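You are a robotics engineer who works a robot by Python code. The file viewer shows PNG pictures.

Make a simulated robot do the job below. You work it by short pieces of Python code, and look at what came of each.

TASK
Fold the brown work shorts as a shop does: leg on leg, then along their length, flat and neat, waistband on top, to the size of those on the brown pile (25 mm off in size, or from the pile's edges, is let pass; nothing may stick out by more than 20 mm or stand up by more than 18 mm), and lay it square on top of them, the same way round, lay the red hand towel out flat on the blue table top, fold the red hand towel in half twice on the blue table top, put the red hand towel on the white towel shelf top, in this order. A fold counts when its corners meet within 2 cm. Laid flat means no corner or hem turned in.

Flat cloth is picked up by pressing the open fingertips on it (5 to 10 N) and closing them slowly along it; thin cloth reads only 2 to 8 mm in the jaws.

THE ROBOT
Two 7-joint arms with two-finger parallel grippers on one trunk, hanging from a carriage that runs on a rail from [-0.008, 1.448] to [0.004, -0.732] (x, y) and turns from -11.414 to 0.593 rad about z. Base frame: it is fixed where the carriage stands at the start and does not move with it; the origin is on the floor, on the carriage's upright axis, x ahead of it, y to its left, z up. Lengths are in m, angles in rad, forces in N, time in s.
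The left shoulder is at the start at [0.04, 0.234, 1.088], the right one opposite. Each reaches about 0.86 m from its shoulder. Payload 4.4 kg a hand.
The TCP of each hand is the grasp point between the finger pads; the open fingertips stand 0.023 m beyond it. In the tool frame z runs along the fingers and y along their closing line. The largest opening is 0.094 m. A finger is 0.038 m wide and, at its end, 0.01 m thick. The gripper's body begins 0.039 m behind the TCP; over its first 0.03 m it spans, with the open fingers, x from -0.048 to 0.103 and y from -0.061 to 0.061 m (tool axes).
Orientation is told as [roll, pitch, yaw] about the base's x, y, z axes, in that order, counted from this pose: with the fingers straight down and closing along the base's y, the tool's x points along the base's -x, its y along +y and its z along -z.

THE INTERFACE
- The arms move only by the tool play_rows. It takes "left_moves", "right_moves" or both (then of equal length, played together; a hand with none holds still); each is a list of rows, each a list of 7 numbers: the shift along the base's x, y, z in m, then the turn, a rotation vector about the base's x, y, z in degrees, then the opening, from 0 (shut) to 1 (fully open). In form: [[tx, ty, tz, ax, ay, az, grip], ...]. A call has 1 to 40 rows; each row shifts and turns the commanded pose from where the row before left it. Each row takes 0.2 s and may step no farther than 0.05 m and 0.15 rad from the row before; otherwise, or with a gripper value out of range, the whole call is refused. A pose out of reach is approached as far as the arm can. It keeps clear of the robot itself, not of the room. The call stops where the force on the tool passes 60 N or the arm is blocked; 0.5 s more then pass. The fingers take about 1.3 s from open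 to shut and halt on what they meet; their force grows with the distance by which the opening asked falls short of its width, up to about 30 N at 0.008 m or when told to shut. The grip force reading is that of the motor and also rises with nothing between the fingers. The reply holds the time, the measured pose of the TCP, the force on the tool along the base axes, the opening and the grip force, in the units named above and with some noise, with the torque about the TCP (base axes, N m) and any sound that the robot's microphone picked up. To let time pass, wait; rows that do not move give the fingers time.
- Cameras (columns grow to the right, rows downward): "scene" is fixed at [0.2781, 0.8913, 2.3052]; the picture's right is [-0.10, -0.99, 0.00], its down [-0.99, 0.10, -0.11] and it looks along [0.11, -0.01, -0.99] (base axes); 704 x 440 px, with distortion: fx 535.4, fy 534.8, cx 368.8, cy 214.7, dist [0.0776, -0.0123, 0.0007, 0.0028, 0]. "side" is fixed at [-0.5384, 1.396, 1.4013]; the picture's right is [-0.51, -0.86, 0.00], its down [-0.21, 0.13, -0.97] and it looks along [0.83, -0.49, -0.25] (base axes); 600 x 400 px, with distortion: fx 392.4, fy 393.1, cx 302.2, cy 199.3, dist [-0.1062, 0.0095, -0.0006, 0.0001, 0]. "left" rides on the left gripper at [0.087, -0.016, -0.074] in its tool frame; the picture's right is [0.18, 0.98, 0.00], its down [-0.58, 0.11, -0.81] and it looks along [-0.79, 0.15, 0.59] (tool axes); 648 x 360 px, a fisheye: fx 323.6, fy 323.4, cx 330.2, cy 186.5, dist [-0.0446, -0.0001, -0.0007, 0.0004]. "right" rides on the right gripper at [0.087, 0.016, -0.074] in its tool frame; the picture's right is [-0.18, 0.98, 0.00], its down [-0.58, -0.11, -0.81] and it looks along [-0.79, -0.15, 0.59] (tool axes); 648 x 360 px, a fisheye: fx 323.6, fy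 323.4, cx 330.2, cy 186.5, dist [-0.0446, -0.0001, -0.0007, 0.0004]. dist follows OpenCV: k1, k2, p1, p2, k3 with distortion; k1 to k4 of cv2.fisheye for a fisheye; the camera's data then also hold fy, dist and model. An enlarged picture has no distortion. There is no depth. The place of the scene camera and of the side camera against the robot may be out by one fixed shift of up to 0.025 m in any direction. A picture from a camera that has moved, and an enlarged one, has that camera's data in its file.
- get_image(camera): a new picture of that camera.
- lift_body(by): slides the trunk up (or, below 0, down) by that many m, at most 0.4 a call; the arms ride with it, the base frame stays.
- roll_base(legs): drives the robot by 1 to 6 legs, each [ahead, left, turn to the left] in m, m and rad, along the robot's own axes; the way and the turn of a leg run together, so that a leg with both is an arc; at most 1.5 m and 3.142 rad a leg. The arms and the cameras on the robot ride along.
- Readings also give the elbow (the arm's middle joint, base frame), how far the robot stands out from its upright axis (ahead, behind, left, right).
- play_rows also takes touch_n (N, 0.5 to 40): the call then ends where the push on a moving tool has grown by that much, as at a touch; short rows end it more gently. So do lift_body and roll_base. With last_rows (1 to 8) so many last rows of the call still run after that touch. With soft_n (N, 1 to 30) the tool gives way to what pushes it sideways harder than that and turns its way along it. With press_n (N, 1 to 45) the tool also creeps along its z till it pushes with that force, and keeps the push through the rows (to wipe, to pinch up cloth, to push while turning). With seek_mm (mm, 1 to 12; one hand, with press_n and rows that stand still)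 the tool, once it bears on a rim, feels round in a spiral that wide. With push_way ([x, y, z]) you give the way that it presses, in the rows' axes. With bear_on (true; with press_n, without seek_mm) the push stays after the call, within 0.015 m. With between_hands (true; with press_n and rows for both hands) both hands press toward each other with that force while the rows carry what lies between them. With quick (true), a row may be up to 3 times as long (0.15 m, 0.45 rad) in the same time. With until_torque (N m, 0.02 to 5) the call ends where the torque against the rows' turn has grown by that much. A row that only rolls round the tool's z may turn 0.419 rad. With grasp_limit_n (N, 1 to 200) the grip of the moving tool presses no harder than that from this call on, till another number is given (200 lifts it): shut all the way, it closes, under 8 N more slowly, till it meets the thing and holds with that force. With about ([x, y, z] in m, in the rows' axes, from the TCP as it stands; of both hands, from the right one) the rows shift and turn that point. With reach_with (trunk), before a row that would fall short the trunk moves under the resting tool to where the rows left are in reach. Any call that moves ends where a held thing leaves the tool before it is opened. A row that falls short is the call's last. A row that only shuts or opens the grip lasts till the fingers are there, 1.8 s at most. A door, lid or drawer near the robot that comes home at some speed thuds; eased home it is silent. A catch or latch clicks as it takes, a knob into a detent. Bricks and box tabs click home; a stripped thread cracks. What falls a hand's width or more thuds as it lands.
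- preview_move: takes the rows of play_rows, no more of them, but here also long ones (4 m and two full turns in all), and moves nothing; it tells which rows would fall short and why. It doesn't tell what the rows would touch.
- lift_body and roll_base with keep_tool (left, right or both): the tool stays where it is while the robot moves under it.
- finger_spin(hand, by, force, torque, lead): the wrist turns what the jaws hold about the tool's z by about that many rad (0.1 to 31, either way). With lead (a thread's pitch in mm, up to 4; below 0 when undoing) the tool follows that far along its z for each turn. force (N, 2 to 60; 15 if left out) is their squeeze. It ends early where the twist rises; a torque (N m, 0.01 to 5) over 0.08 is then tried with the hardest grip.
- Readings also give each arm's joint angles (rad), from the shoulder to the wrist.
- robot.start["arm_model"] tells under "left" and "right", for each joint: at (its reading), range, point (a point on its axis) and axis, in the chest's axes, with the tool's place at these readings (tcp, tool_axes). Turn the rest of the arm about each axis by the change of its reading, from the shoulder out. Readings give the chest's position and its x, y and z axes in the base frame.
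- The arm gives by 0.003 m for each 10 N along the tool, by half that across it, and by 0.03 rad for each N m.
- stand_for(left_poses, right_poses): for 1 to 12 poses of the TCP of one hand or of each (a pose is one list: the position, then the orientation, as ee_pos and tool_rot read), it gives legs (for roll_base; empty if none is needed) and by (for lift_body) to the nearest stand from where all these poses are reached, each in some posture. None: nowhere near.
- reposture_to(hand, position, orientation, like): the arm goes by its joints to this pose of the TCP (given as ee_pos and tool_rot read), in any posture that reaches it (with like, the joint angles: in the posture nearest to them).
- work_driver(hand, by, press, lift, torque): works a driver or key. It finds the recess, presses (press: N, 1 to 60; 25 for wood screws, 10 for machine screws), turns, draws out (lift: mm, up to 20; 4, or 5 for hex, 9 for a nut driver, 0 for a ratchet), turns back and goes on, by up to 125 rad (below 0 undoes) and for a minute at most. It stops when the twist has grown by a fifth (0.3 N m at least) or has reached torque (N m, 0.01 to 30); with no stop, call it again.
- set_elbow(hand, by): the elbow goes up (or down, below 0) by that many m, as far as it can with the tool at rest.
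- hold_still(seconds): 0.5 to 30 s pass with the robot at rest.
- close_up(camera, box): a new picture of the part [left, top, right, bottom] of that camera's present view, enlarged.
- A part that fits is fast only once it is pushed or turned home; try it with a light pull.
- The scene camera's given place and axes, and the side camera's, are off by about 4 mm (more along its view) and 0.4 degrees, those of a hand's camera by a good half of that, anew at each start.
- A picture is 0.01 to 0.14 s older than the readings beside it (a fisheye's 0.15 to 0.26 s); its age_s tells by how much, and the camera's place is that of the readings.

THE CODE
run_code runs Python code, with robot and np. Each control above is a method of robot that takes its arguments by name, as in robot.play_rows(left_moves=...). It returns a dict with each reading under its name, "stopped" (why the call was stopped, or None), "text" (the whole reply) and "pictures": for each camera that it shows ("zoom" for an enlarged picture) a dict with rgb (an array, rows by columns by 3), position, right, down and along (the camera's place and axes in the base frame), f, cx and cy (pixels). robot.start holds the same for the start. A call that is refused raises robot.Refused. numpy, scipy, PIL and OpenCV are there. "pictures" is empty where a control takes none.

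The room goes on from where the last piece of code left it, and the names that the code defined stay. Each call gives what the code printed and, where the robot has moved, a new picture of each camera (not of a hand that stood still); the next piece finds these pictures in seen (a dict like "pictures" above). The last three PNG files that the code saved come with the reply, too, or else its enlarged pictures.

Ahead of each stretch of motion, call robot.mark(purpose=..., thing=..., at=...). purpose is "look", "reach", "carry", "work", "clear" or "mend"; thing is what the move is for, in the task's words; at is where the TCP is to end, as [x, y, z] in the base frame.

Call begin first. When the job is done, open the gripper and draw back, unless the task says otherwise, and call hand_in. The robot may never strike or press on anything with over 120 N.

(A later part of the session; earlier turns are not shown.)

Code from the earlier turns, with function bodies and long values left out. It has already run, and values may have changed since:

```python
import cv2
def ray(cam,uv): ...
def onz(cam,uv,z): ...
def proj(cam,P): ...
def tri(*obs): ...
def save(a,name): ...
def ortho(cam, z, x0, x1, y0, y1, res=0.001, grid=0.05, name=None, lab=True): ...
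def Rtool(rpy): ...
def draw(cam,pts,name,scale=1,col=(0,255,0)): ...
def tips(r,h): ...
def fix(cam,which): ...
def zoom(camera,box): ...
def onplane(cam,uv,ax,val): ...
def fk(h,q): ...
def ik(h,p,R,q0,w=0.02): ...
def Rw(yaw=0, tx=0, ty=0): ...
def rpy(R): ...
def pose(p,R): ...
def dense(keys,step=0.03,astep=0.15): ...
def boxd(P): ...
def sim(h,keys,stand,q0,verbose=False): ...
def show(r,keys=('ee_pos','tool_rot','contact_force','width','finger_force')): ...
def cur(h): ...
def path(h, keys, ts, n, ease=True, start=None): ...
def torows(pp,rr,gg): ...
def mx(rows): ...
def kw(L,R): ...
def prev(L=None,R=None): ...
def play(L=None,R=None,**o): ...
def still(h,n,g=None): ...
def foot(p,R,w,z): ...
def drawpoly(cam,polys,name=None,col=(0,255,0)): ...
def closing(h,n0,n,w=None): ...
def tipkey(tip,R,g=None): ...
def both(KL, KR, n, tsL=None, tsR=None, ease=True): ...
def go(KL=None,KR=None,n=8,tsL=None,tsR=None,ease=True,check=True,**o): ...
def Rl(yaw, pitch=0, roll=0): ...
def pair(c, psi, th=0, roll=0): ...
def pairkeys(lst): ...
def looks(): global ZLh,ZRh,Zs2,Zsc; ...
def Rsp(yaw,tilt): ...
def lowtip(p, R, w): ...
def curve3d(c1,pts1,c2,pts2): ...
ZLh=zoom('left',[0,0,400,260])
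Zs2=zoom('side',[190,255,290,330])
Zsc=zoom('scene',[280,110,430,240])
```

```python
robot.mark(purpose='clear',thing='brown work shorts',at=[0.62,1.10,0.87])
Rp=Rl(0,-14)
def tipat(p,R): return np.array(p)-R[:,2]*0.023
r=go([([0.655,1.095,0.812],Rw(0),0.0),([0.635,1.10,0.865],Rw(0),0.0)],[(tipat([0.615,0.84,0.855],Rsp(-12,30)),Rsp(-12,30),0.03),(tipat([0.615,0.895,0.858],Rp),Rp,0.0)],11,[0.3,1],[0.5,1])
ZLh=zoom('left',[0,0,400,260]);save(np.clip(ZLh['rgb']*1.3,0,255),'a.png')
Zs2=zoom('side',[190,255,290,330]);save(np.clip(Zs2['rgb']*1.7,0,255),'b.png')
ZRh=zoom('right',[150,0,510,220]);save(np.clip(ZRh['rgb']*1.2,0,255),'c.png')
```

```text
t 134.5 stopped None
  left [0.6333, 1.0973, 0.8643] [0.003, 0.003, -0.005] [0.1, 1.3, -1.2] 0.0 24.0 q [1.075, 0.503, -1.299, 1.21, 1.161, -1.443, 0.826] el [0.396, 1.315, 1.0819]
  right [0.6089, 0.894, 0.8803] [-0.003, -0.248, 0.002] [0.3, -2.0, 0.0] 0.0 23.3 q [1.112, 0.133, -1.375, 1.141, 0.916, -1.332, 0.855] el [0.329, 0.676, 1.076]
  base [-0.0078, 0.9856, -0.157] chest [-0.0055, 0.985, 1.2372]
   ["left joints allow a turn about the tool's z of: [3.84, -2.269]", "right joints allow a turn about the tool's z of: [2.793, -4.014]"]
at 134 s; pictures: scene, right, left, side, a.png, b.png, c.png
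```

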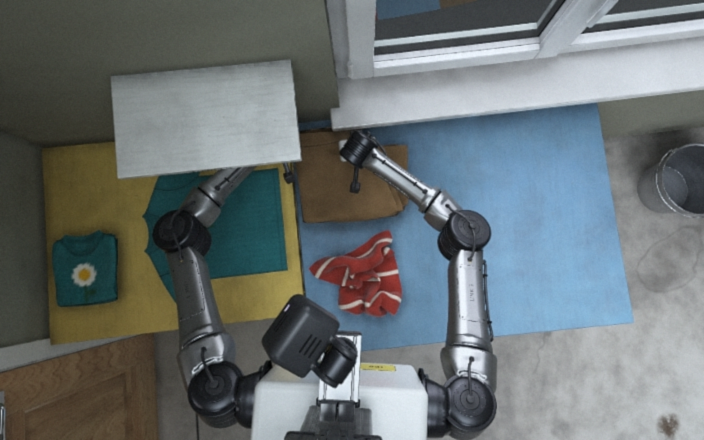

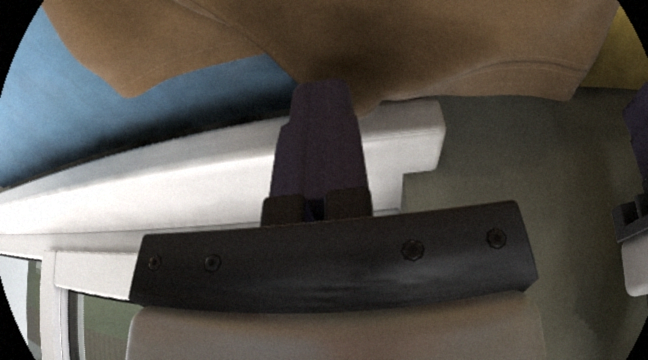

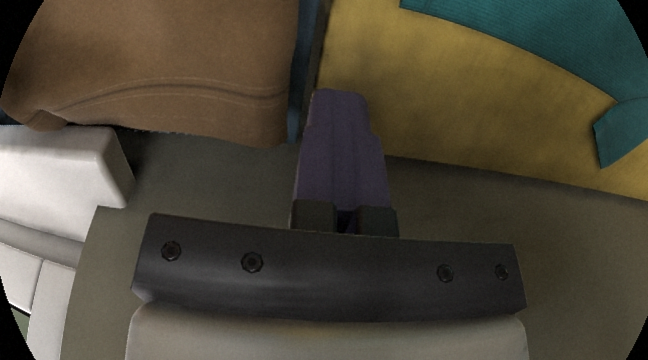

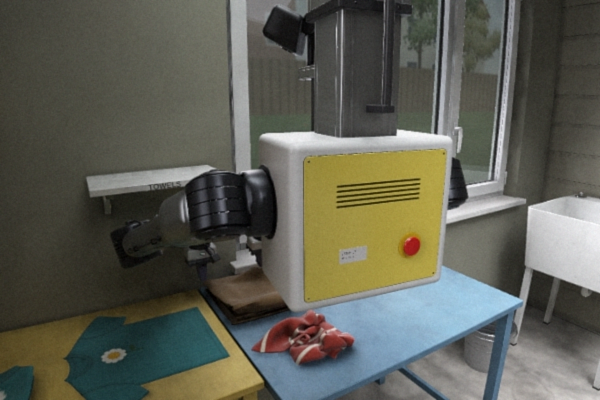

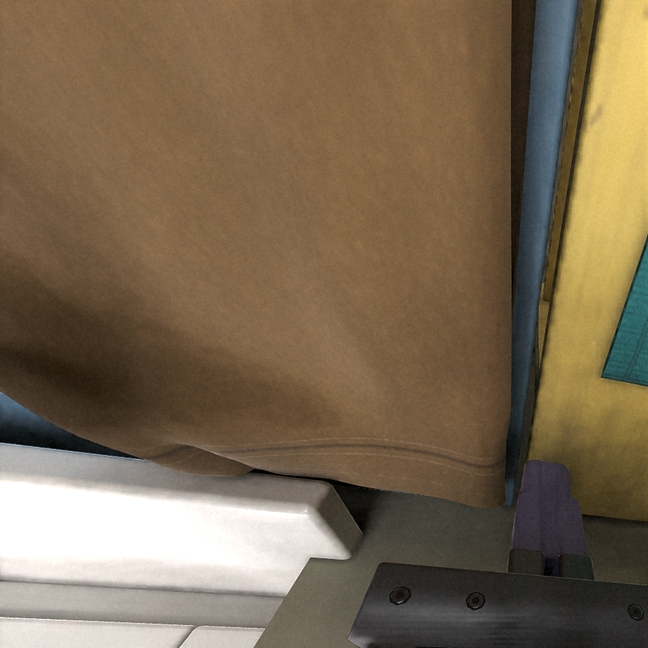

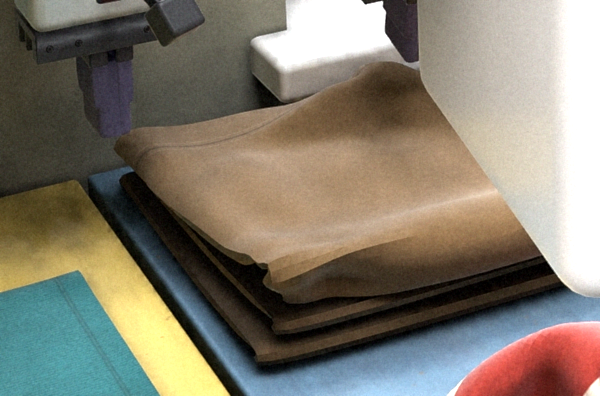

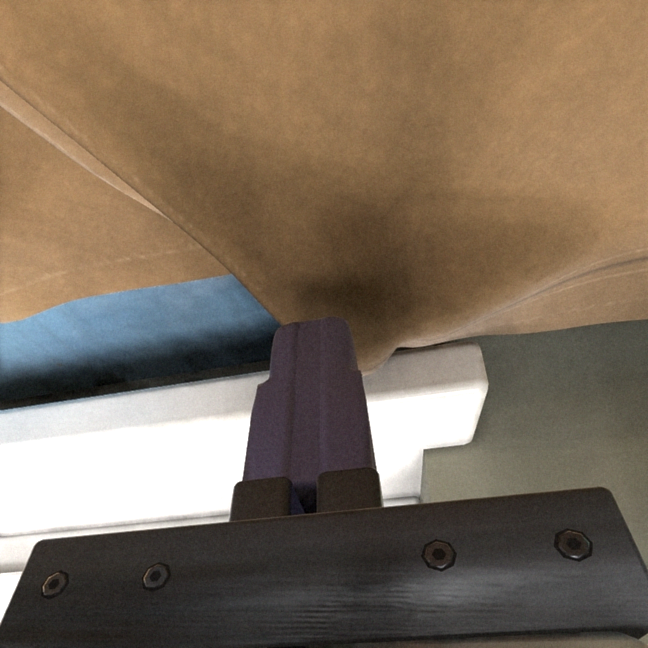

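```python
print('corner',tri((ZLh,(504,506)),(Zs2,(114,147))))
robot.mark(purpose='work',thing='brown work shorts',at=[0.626,0.898,0.829])
Rv=Rw(0)
r=go(None,[(tipat([0.638,0.914,0.842],Rv),Rv,0.0),(tipat([0.634,0.91,0.822],Rv),Rv,0.0),(tipat([0.626,0.898,0.806],Rv),Rv,0.0)],12,[0.35,0.62,1])
ZLh=zoom('left',[0,20,200,180]);save(np.clip(ZLh['rgb']*1.3,0,255),'a.png')
Zs2=zoom('side',[190,255,290,330]);save(np.clip(Zs2['rgb']*1.7,0,255),'b.png')
Zsc=zoom('scene',[280,110,430,240]);ortho(Zsc,0.805,0.38,0.76,0.7,1.12,res=0.0006,name='c.png')
```

```text
corner (array([0.6996, 1.0763, 0.792 ]), [0.0046, 0.0046])
t 137.2 stopped None
  left [0.6334, 1.0973, 0.8641] [0.003, 0.005, -0.005] [0.4, 0.4, -1.3] 0.0 23.4 q [1.075, 0.503, -1.299, 1.208, 1.162, -1.443, 0.826] el [0.396, 1.315, 1.0819]
  right [0.6258, 0.8982, 0.8291] [-0.004, 0.0, 0.0] [1.0, 1.0, 1.2] 0.0 23.3 q [1.114, -0.126, -1.314, 0.536, 1.07, -1.337, 0.504] el [0.339, 0.771, 1.082]
  base [-0.0078, 0.9856, -0.157] chest [-0.0055, 0.9851, 1.2372]
   ["right joints allow a turn about the tool's z of: [2.618, -3.491]"]
at 137 s; pictures: scene, right, side, a.png, b.png, c.png
```

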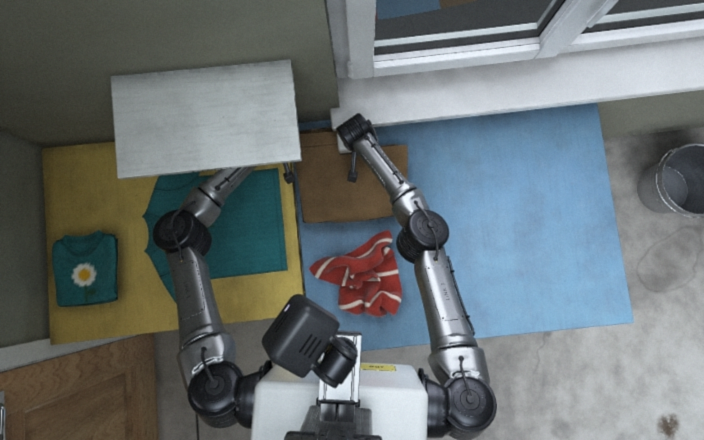

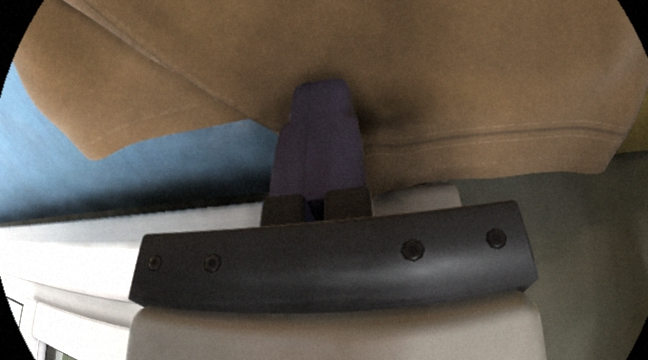

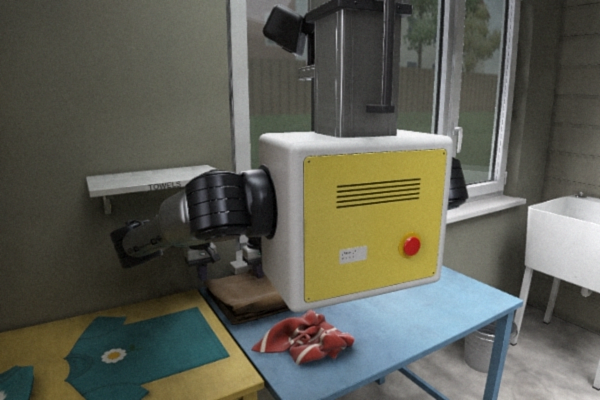

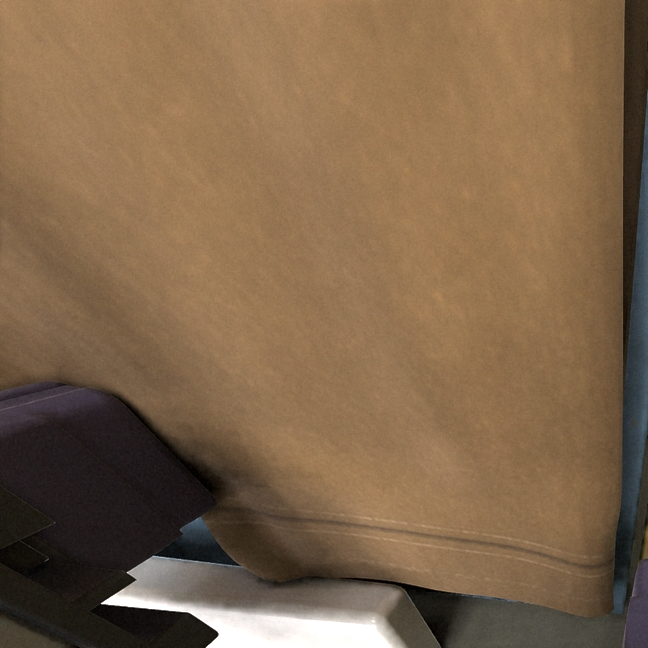

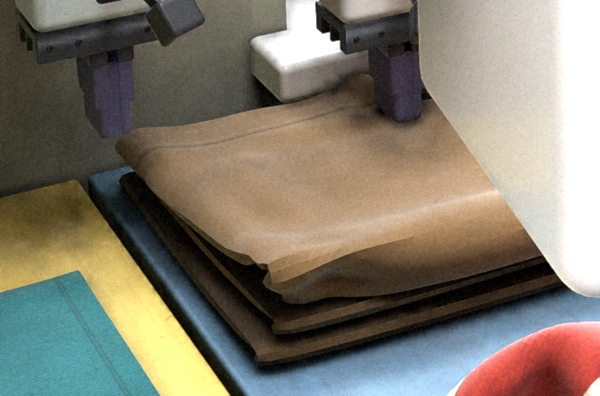

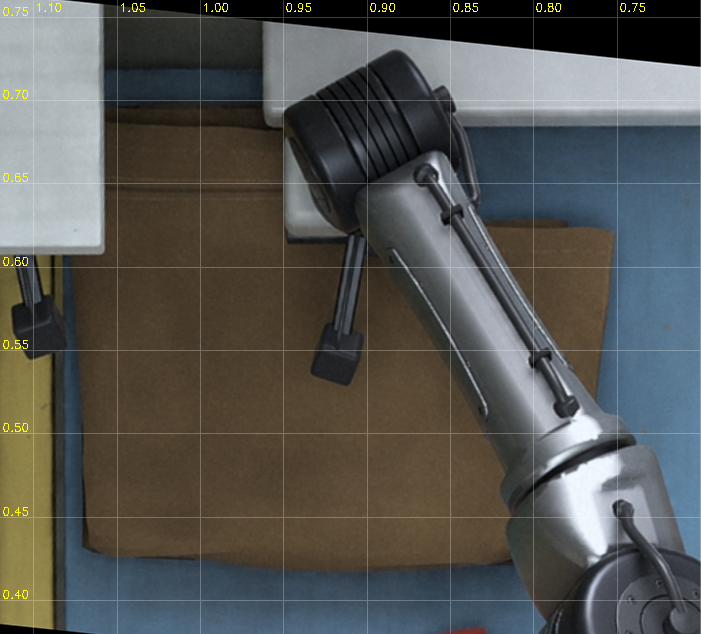

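```python
r=play(None,[[0,0,-0.003,0,0,0,0]]*2+still('right',3),press_n=8)
robot.mark(purpose='clear',thing='brown work shorts',at=[0.58,0.78,0.87])
r=go(None,[([0.622,0.895,0.86],Rw(0),0.0),([0.585,0.79,0.875],Rw(20),0.0)],9,[0.3,1])
ZLh=zoom('left',[0,60,160,180]);save(np.clip(ZLh['rgb']*1.3,0,255),'a.png')
Zs2=zoom('side',[190,255,290,330]);save(np.clip(Zs2['rgb']*1.7,0,255),'b.png')
ZRh=zoom('right',[330,0,600,200]);save(np.clip(ZRh['rgb']*1.2,0,255),'c.png')
Zsc=zoom('scene',[280,110,430,240])
```

```text
t 138.5 stopped None
  left [0.6335, 1.0973, 0.8641] [0.003, 0.003, -0.005] [-0.5, -0.5, -1.8] 0.0 23.6 q [1.075, 0.501, -1.299, 1.208, 1.162, -1.443, 0.826] el [0.396, 1.315, 1.0819]
  right [0.6266, 0.8988, 0.8221] [-0.002, 0.002, 0.002] [-1.3, -1.3, 8.8] 0.0 23.1 q [1.11, -0.152, -1.311, 0.475, 1.07, -1.316, 0.475] el [0.338, 0.781, 1.082]
  base [-0.0078, 0.9856, -0.157] chest [-0.0054, 0.9851, 1.2373]
   ["right joints allow a turn about the tool's z of: [2.618, -3.491]"]
t 140.7 stopped None
  left [0.6333, 1.0975, 0.864] [0.003, 0.005, -0.005] [-0.7, -0.5, -1.0] 0.0 23.4 q [1.075, 0.501, -1.299, 1.208, 1.162, -1.442, 0.826] el [0.396, 1.315, 1.0819]
  right [0.5839, 0.7891, 0.8726] [0.002, -0.005, 0.347] [-0.1, -1.7, 1.7] 0.0 23.3 q [1.1, 0.304, -1.318, 1.155, 1.121, -1.473, 0.309] el [0.31, 0.6139, 1.078]
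  base [-0.0078, 0.9856, -0.157] chest [-0.0055, 0.9852, 1.2374]
   ["right joints allow a turn about the tool's z of: [3.491, -3.316]"]
at 141 s; pictures: scene, right, side, a.png, b.png, c.png
```

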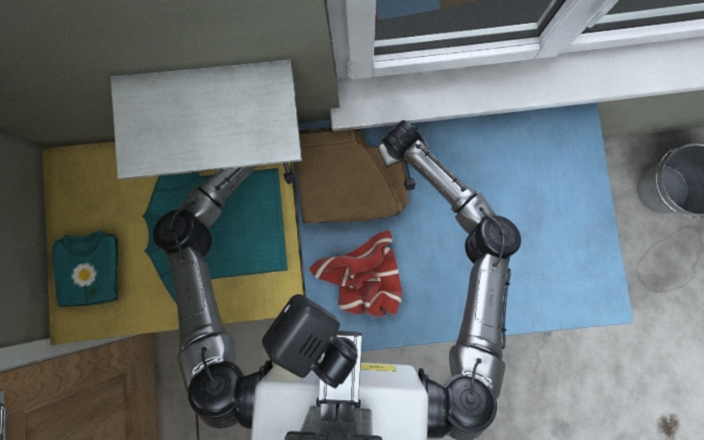

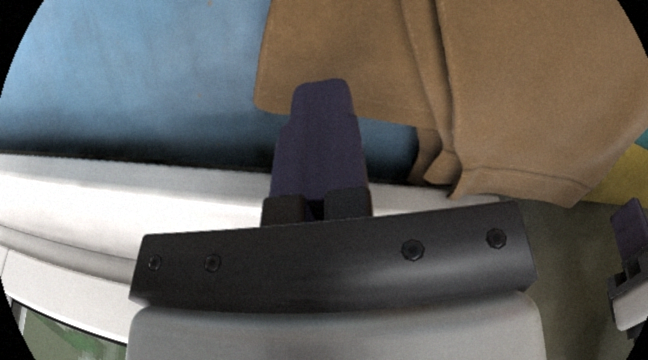

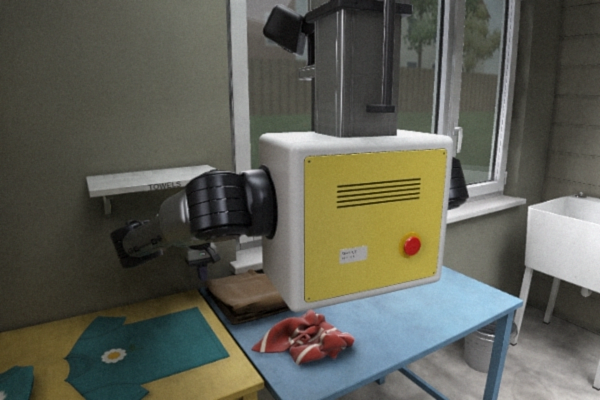

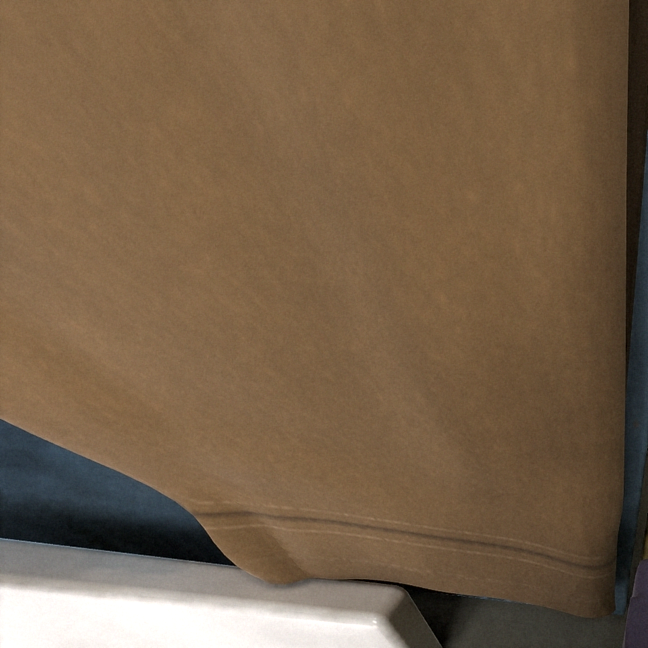

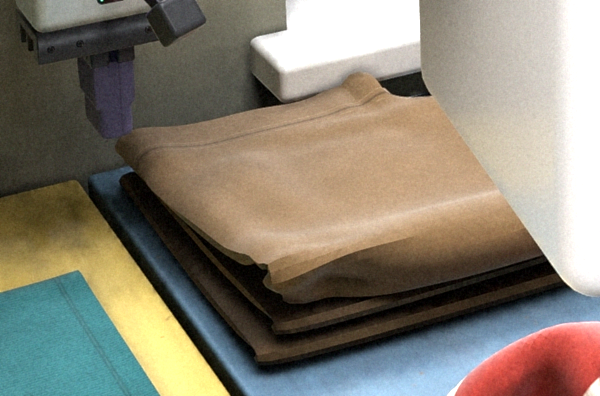

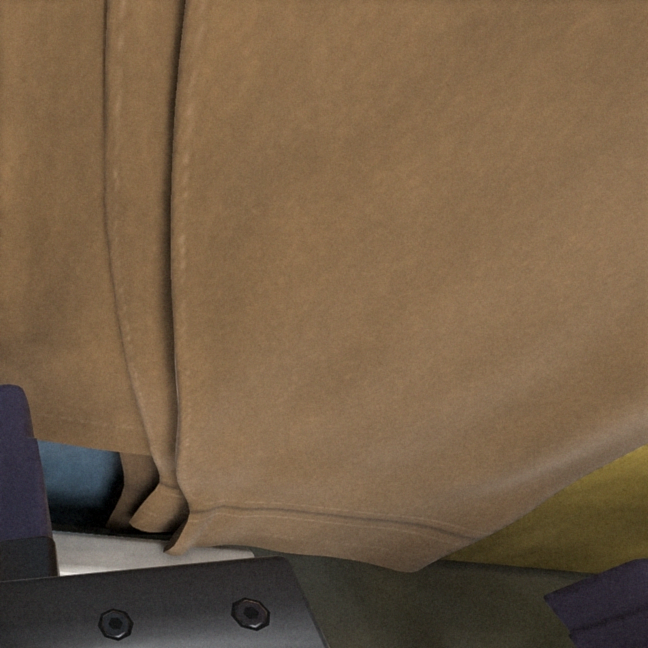

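```python
ortho(Zsc,0.80,0.38,0.76,0.7,1.12,res=0.0005,name='c.png')
print('kink tip',tri((ZRh,(167,550)),(Zs2,(362,72))),tri((ZRh,(167,550)),(ZLh,(272,583))))
print('straight corner',tri((ZRh,(415,571)),(ZLh,(612,614))),tri((ZRh,(415,571)),(Zs2,(114,147))))
print('sill bottom corner',tri((ZRh,(252,548)),(ZLh,(405,588))),tri((ZLh,(405,588)),(Zs2,(282,101))))
ZR2=zoom('right',[180,0,480,190]);save(np.clip(ZR2['rgb']*1.2,0,255),'a.png')
ZL2=zoom('left',[0,0,300,60]);save(np.clip(ZL2['rgb']*1.2,0,255),'b.png')
```

```text
kink tip (array([0.6775, 0.8988, 0.8122]), [0.0004, 0.0004]) (array([0.6855, 0.9025, 0.8105]), [0.0039, 0.0039])
straight corner (array([0.691 , 1.08  , 0.8014]), [0.0012, 0.0012]) (array([0.6866, 1.0765, 0.7991]), [0.0034, 0.0034])
sill bottom corner (array([0.6875, 0.9609, 0.8011]), [0.0034, 0.0034]) (array([0.7011, 0.9509, 0.793 ]), [0.0002, 0.0002])
at 141 s; pictures: c.png, a.png, b.png
```

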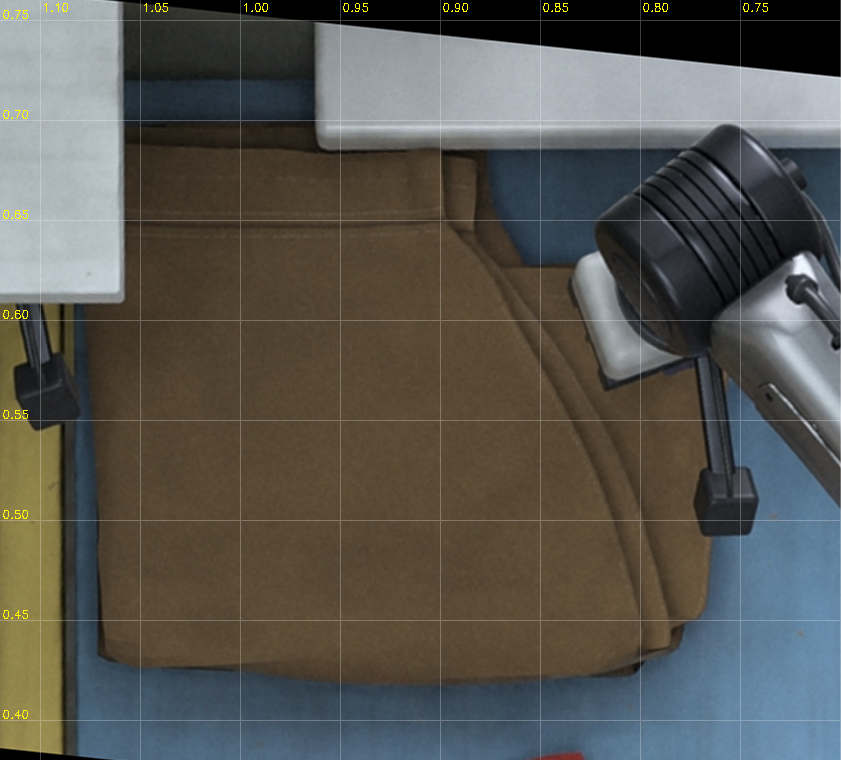

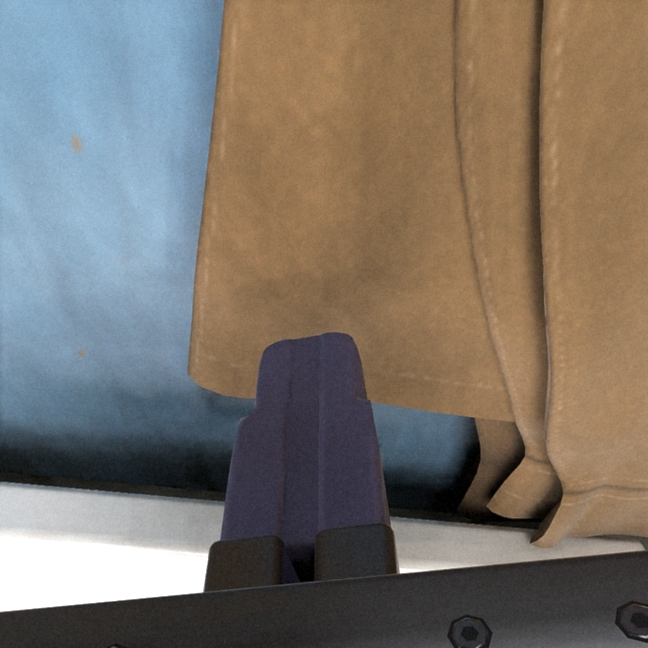

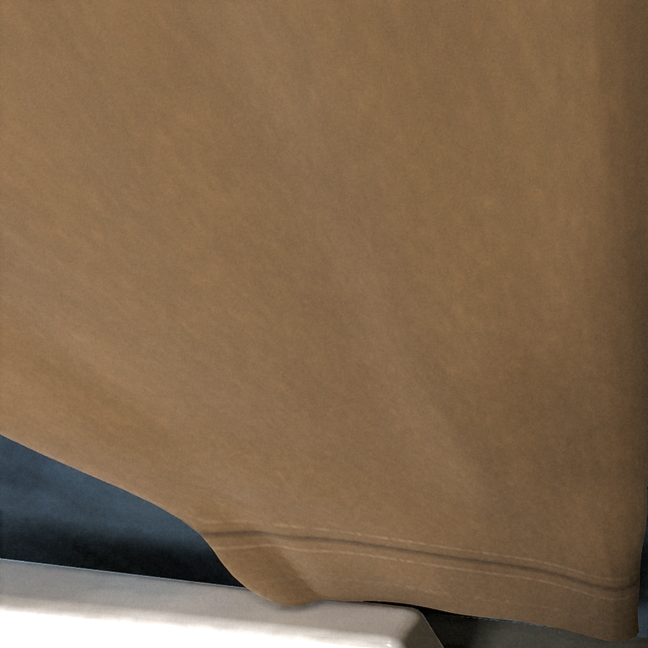

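```python
robot.mark(purpose='work',thing='brown work shorts',at=[0.662,1.055,0.82])
r=go([([0.648,1.07,0.838],Rw(0),0.0),([0.65,1.068,0.8195],Rw(0),0.0),([0.661,1.055,0.8195],Rw(0),0.0)],None,12,[0.3,0.55,1])
Zs2=zoom('side',[190,255,290,330]);save(np.clip(Zs2['rgb']*1.7,0,255),'b.png')
Zsc=zoom('scene',[280,110,430,240]);ortho(Zsc,0.80,0.38,0.76,0.7,1.12,res=0.0005,name='c.png')
```

```text
t 143.5 stopped None
  left [0.6616, 1.0559, 0.8211] [-0.005, 0.002, 0.002] [-1.9, 4.4, 5.5] 0.0 23.5 q [1.068, 0.297, -1.295, 0.866, 1.134, -1.346, 0.71] el [0.4051, 1.24, 1.068]
  right [0.5841, 0.7898, 0.8724] [0.002, -0.005, 0.346] [0.2, -1.9, 1.6] 0.0 23.7 q [1.1, 0.304, -1.318, 1.152, 1.121, -1.475, 0.311] el [0.311, 0.614, 1.078]
  base [-0.0078, 0.9856, -0.157] chest [-0.0055, 0.9856, 1.2374]
   ["left joints allow a turn about the tool's z of: [3.665, -2.443]"]
at 143 s; pictures: scene, left, side, b.png, c.png
```

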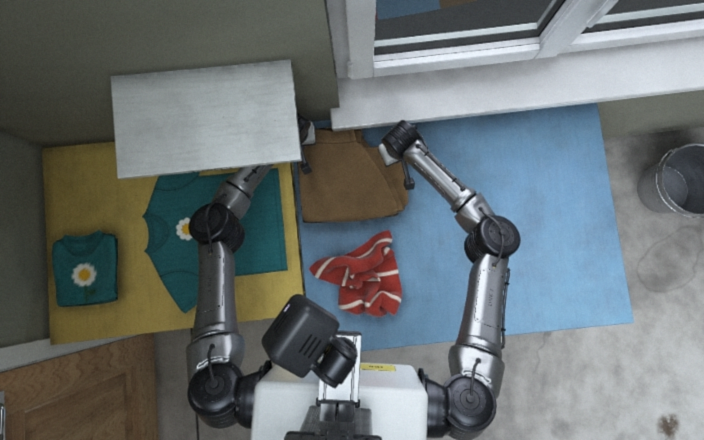

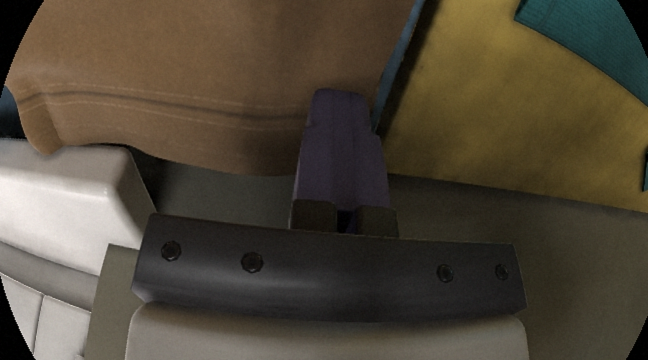

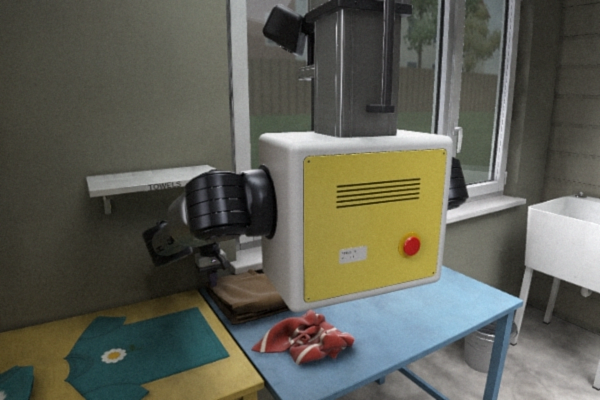

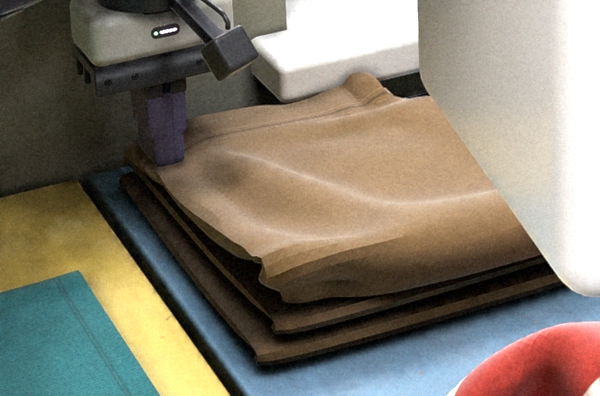

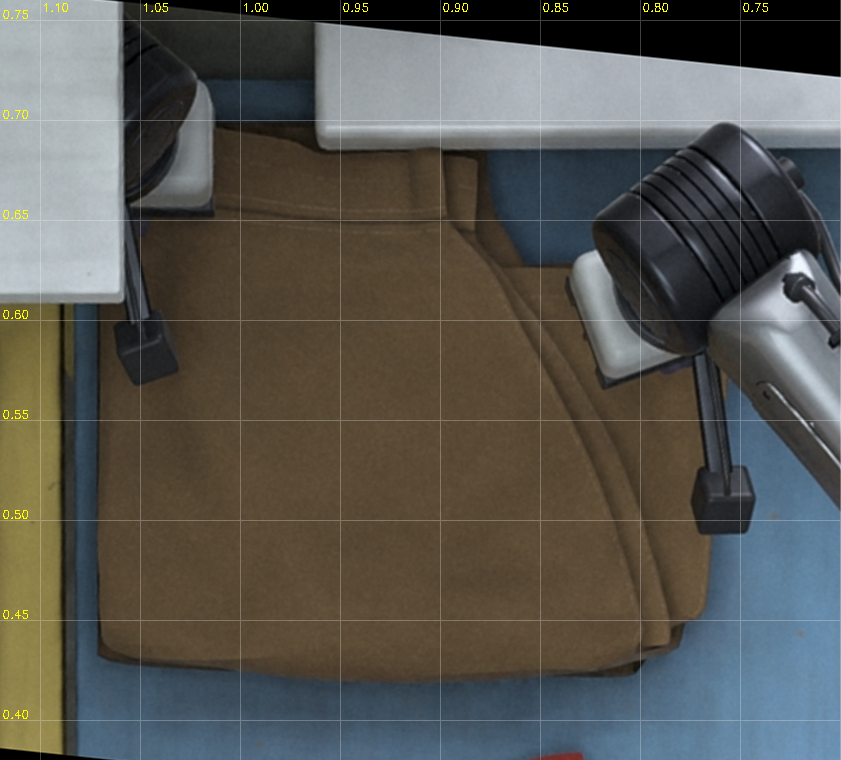

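```python
robot.mark(purpose='work',thing='brown work shorts',at=[0.565,0.87,0.825])
r=go(None,[([0.57,0.872,0.855],Rw(0),0.0),([0.567,0.882,0.8245],Rw(0),0.0),([0.566,0.871,0.8245],Rw(0),0.0)],12,[0.4,0.65,1])
Zs2=zoom('side',[190,255,290,330]);save(np.clip(Zs2['rgb']*1.7,0,255),'a.png')
robot.mark(purpose='reach',thing='brown work shorts',at=[0.432,0.93,0.86])
r=go([([0.66,1.056,0.85],Rw(0),0.0),([0.52,1.0,0.88],Rw(0),0.05),([0.432,0.975,0.865],Rw(0),0.06)],[([0.566,0.868,0.855],Rw(0),0.0),([0.49,0.825,0.875],Rw(0),0.03),([0.432,0.83,0.865],Rw(0),0.03)],14,[0.2,0.65,1],check=True)
Zs2=zoom('side',[190,255,290,330]);save(np.clip(Zs2['rgb']*1.7,0,255),'b.png')
Zsc=zoom('scene',[280,110,430,240]);ortho(Zsc,0.80,0.38,0.76,0.7,1.12,res=0.0005,name='c.png')
```

```text
t 146.4 stopped None
  left [0.6617, 1.0555, 0.8213] [-0.007, 0.0, 0.002] [-0.6, 1.8, 3.3] 0.0 23.6 q [1.068, 0.298, -1.295, 0.871, 1.134, -1.346, 0.712] el [0.405, 1.2401, 1.067]
  right [0.5666, 0.871, 0.8256] [0.002, 0.007, 0.0] [0.2, 0.9, 3.1] 0.0 23.4 q [1.019, 0.145, -1.33, 1.073, 1.028, -1.443, 0.74] el [0.313, 0.673, 1.047]
  base [-0.0078, 0.9856, -0.157] chest [-0.0053, 0.9855, 1.2367]
   ["right joints allow a turn about the tool's z of: [2.793, -3.84]"]
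t 150.2 stopped None
  left [0.432, 0.9755, 0.863] [0.007, 0.002, 0.002] [2.9, -0.6, -0.5] 0.059 0.0 q [0.934, 0.44, -1.391, 1.817, 0.993, -1.606, 1.473] el [0.374, 1.296, 1.033]
  right [0.4313, 0.829, 0.8647] [-0.002, -0.002, 0.0] [0.3, -0.4, 0.7] 0.0302 0.2 q [0.918, 0.487, -1.33, 1.787, 0.995, -1.6, 1.061] el [0.25, 0.5571, 1.034]
  base [-0.0078, 0.9856, -0.157] chest [-0.0054, 0.9853, 1.2376]
   ["left joints allow a turn about the tool's z of: [4.712, -1.92]", "right joints allow a turn about the tool's z of: [2.269, -4.189]"]
at 150 s; pictures: scene, right, left, side, a.png, b.png, c.png
```

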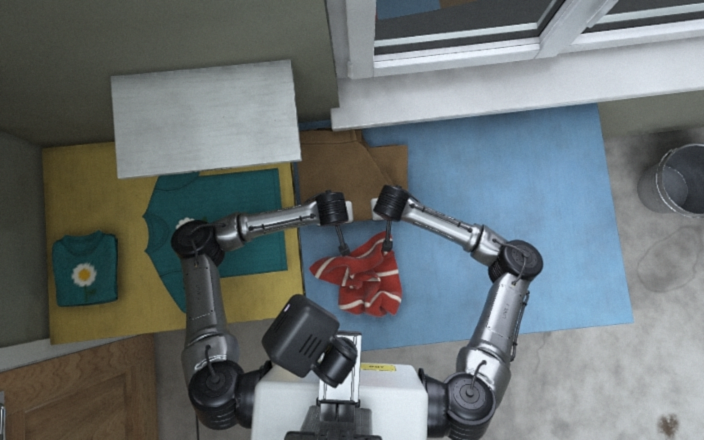

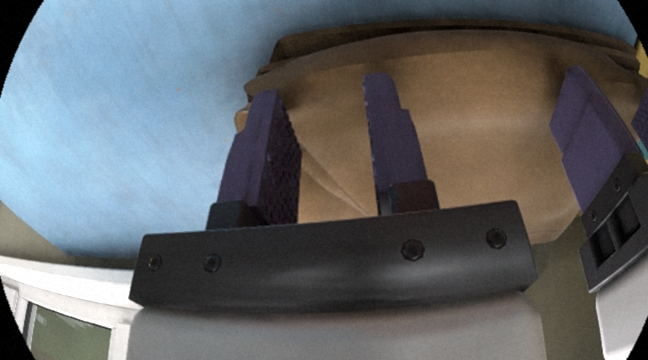

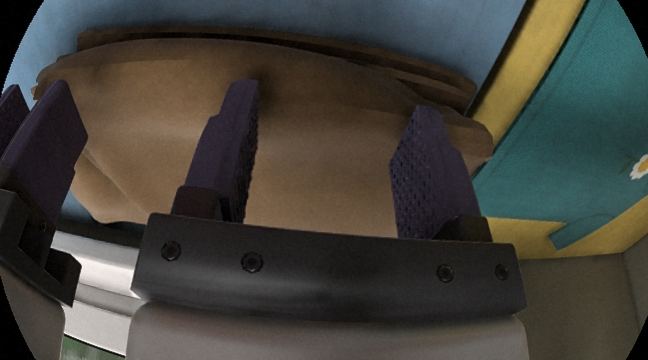

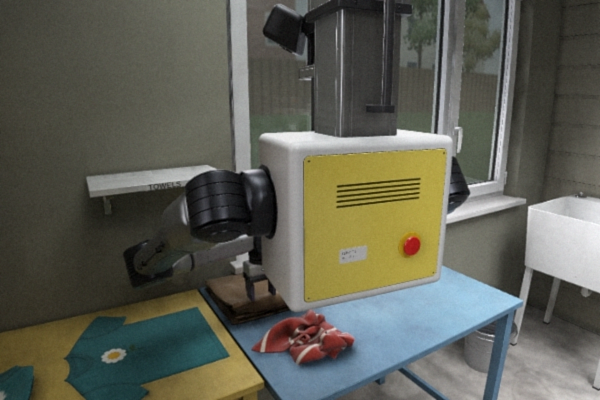

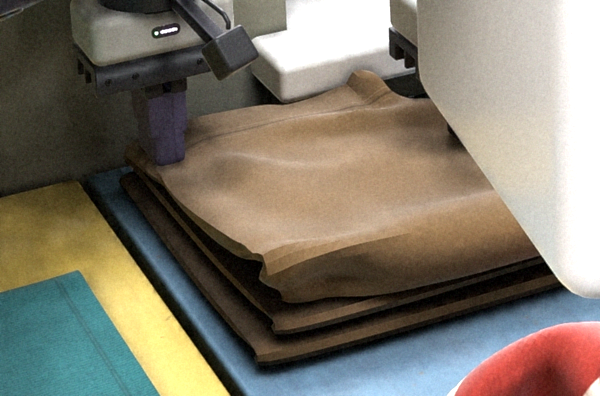

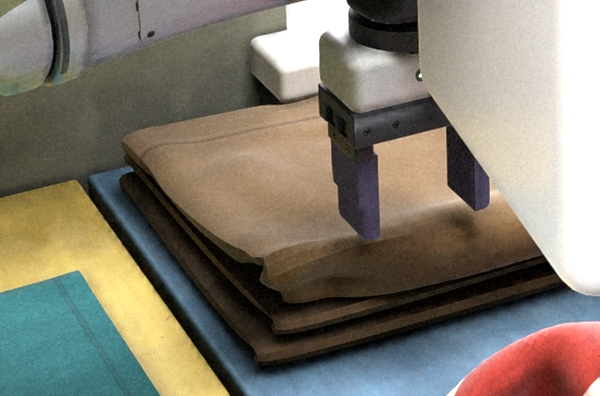

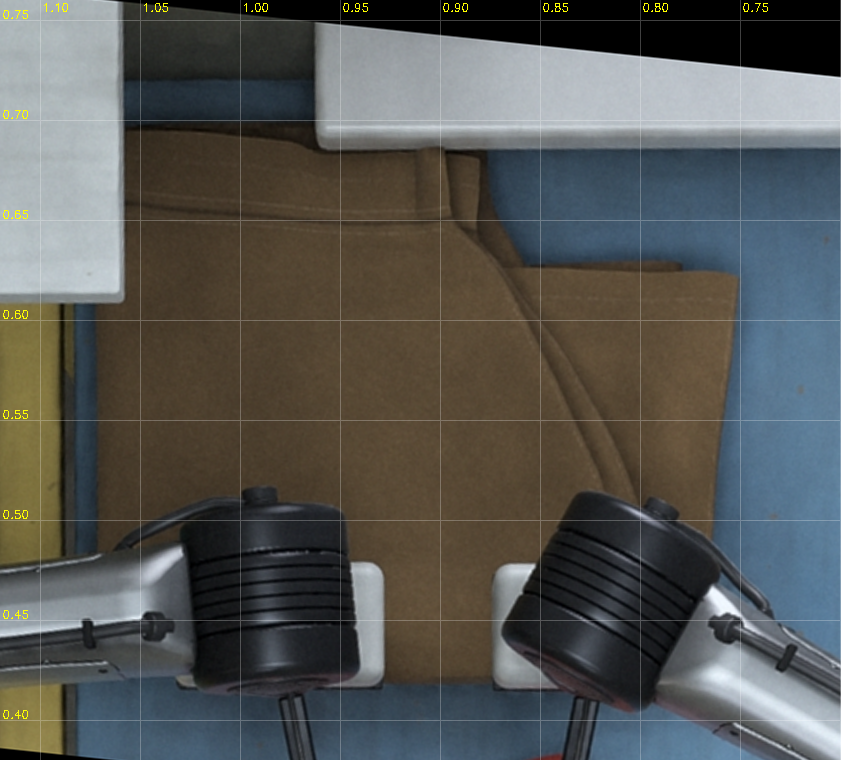

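```python
robot.mark(purpose='work',thing='brown work shorts',at=[0.439,0.987,0.823])
r=go([([0.430,0.987,0.851],Rw(0),0.068),([0.439,0.987,0.827],Rw(0),0.068)],[([0.430,0.843,0.851],Rw(0),0.06),([0.439,0.843,0.827],Rw(0),0.06)],9,[0.4,1])
r=play(still('left',5),still('right',5),press_n=13)
Zs2=zoom('side',[190,255,290,330]);save(np.clip(Zs2['rgb']*1.7,0,255),'a.png')
robot.mark(purpose='clear',thing='brown work shorts',at=[0.38,1.04,0.90])
r=go([([0.438,0.988,0.865],Rw(0),0.068),([0.385,1.04,0.905],Rw(0),0.06)],[([0.438,0.842,0.865],Rw(0),0.06),([0.385,0.79,0.905],Rw(0),0.06)],8,[0.4,1])
Zs2=zoom('side',[190,255,290,330]);save(np.clip(Zs2['rgb']*1.7,0,255),'b.png')
Zsc=zoom('scene',[280,110,430,240]);ortho(Zsc,0.80,0.38,0.76,0.7,1.12,res=0.0005,name='c.png')
```

```text
t 152.5 stopped None
  left [0.4391, 0.9857, 0.8301] [-0.01, -0.005, 0.002] [-1.9, -1.0, 8.8] 0.0671 0.6 q [0.888, 0.461, -1.403, 1.763, 0.946, -1.525, 1.421] el [0.363, 1.305, 1.022]
  right [0.4404, 0.8434, 0.8279] [0.0, -0.004, 0.0] [0.0, 0.5, 5.3] 0.0594 0.0 q [0.881, 0.429, -1.356, 1.677, 0.942, -1.538, 1.031] el [0.251, 0.578, 1.018]
  base [-0.0078, 0.9856, -0.157] chest [-0.0052, 0.985, 1.2377]
   ["left joints allow a turn about the tool's z of: [4.712, -2.443]", "right joints allow a turn about the tool's z of: [2.793, -4.189]"]
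t 153.7 stopped None
  left [0.4396, 0.9856, 0.8276] [-0.014, -0.005, 0.0] [-2.2, 0.3, 12.2] 0.068 0.9 q [0.883, 0.461, -1.403, 1.759, 0.941, -1.517, 1.415] el [0.362, 1.305, 1.02]
  right [0.4411, 0.8437, 0.8229] [0.002, -0.009, 0.002] [0.3, 0.3, 10.7] 0.0594 0.1 q [0.874, 0.428, -1.358, 1.669, 0.934, -1.525, 1.028] el [0.25, 0.579, 1.016]
  base [-0.0078, 0.9856, -0.157] chest [-0.0047, 0.985, 1.2378]
   ["left joints allow a turn about the tool's z of: [4.712, -2.443]", "right joints allow a turn about the tool's z of: [2.793, -4.189]"]
t 155.8 stopped None
  left [0.3833, 1.0414, 0.9006] [0.005, -0.002, 0.0] [1.1, -1.5, -1.8] 0.0596 0.0 q [0.895, 0.634, -1.344, 2.129, 1.012, -1.686, 1.559] el [0.352, 1.365, 1.043]
  right [0.3829, 0.7893, 0.9013] [-0.005, 0.009, 0.002] [0.2, -0.2, 0.7] 0.0596 0.2 q [0.895, 0.642, -1.274, 2.023, 1.042, -1.681, 1.114] el [0.217, 0.51, 1.046]
  base [-0.0078, 0.9856, -0.157] chest [-0.0055, 0.9852, 1.2376]
   ["left joints allow a turn about the tool's z of: [4.887, -1.571]", "right joints allow a turn about the tool's z of: [2.094, -4.363]"]
at 156 s; pictures: scene, right, left, side, a.png, b.png, c.png
```

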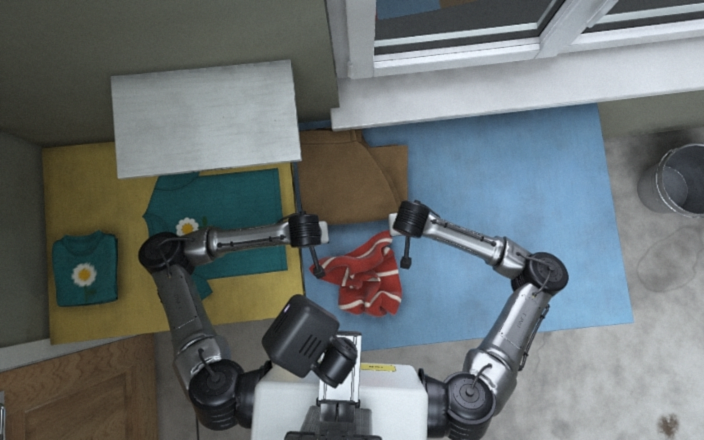

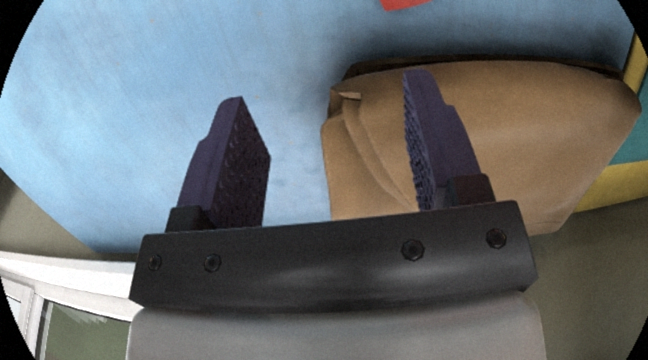

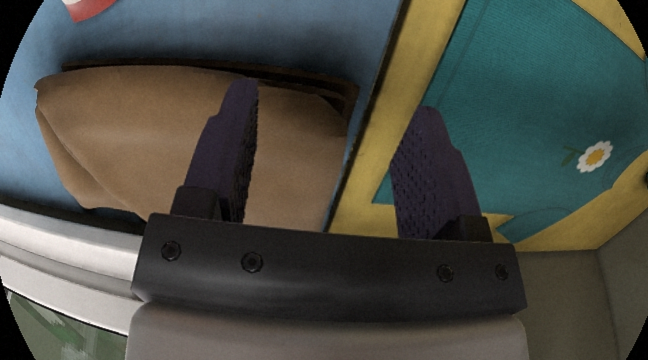

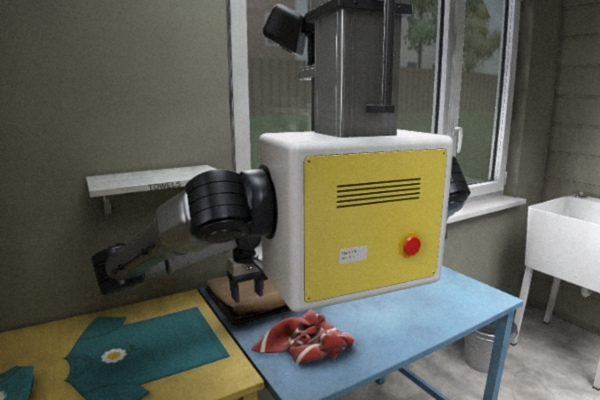

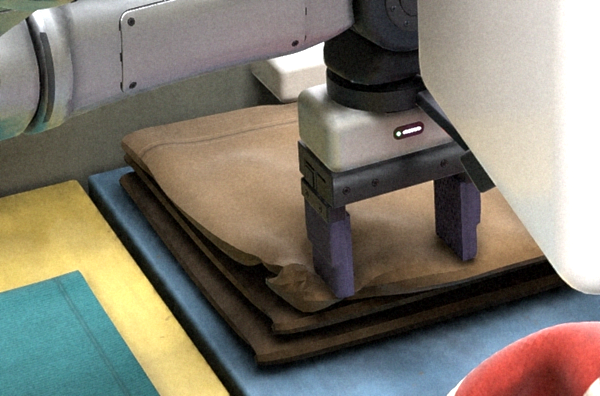

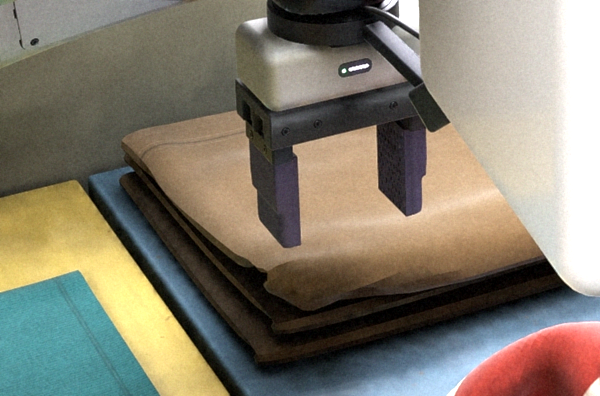

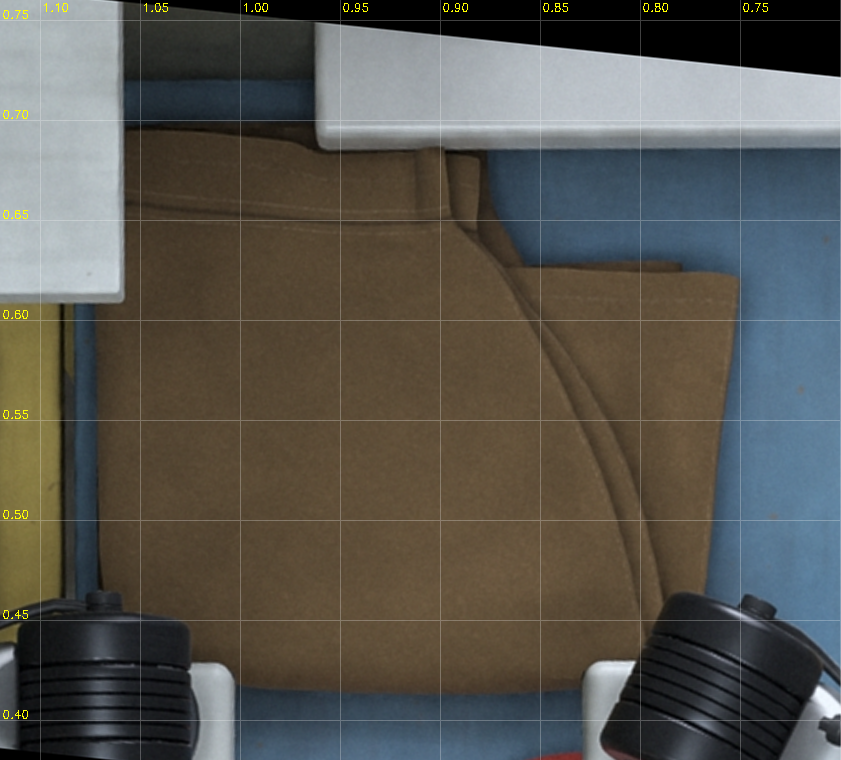

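```python
def avgzoom(camera,box,n=3):
    cs=[zoom(camera,box) for _ in range(n)];c=dict(cs[0]);c['rgb']=np.mean([x['rgb'].astype(np.float32) for x in cs],0);return c
def warp(cam,z,x0,x1,y0,y1,res):
    xs=np.arange(x1,x0,-res);ys=np.arange(y1,y0,-res);X,Y=np.meshgrid(xs,ys,indexing='ij')
    uv=proj(cam,np.stack([X.ravel(),Y.ravel(),np.full(X.size,z)],1)).astype(np.float32).reshape(X.shape+(2,))
    g=cv2.GaussianBlur(np.log(np.asarray(cam['rgb'],np.float32).mean(2)+5),(0,0),0.8)
    return cv2.remap(g,uv[...,0],uv[...,1],cv2.INTER_LINEAR)
def sweep(c1,c2,zs,box,res=0.001,win=9):
    S=[]
    for z in zs:
        a=warp(c1,z,*box,res);b=warp(c2,z,*box,res)
        a=cv2.GaussianBlur(a,(0,0),0.7)-cv2.GaussianBlur(a,(0,0),3);b=cv2.GaussianBlur(b,(0,0),0.7)-cv2.GaussianBlur(b,(0,0),3)
        a=np.clip(a,-0.015,0.015);b=np.clip(b,-0.015,0.015)
        G=lambda v:cv2.GaussianBlur(v,(0,0),win)
        S.append(G(a*b)/np.sqrt(G(a*a)*G(b*b)+1e-14))
    S=np.array(S);return np.array(zs)[S.argmax(0)],S.max(0)
A=avgzoom('left',[30,50,360,235]);B=avgzoom('right',[320,50,645,235])
save(np.hstack([np.clip(A['rgb']*1.3,0,255),np.clip(B['rgb']*1.2,0,255)]),'a.png')
box=(0.40,0.62,0.76,1.08)
H,Cf=sweep(A,B,np.arange(0.78,0.84,0.001),box,win=6)
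print('y',np.round(np.arange(1.06,0.77,-0.02),2))
for x in np.arange(0.60,0.405,-0.015):
    i=int(round((0.62-x)/0.001));print('%.3f'%x,' '.join(('%3d'%round(H[i,int(round((1.08-y)/0.001))]*1000) if Cf[i,int(round((1.08-y)/0.001))]>0.45 else '  .') for y in np.arange(1.06,0.77,-0.02)))
```

```text
y [1.06 1.04 1.02 1.   0.98 0.96 0.94 0.92 0.9  0.88 0.86 0.84 0.82 0.8  0.78]
0.600 794   .   .   .   .   .   .   .   .   .   .   .   .   .   .
0.585   .   .   .   .   .   .   .   .   .   .   .   .   .   .   .
0.570   .   .   .   .   .   .   .   .   .   .   .   .   .   .   .
0.555   .   .   . 833   .   .   .   .   .   .   .   .   .   .   .
0.540   .   .   .   .   .   .   .   .   .   .   . 819 812   . 787
0.525   .   .   .   .   .   .   .   .   .   .   . 820   . 811   .
0.510   .   .   .   .   .   . 780   .   .   .   .   . 820 811 824
0.495   .   .   .   .   .   .   .   .   .   .   .   . 821 810   .
0.480   .   .   .   .   .   .   .   .   .   .   .   .   . 809   .
0.465   .   .   .   .   .   .   .   .   .   .   .   . 828 818   .
0.450   .   .   .   .   .   .   .   .   .   .   .   .   .   .   .
0.435   .   .   .   .   .   .   .   .   .   .   .   . 831 790   .
0.420   .   .   .   .   .   .   .   .   .   .   .   .   .   .   .
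at 156 s; pictures: a.png
```

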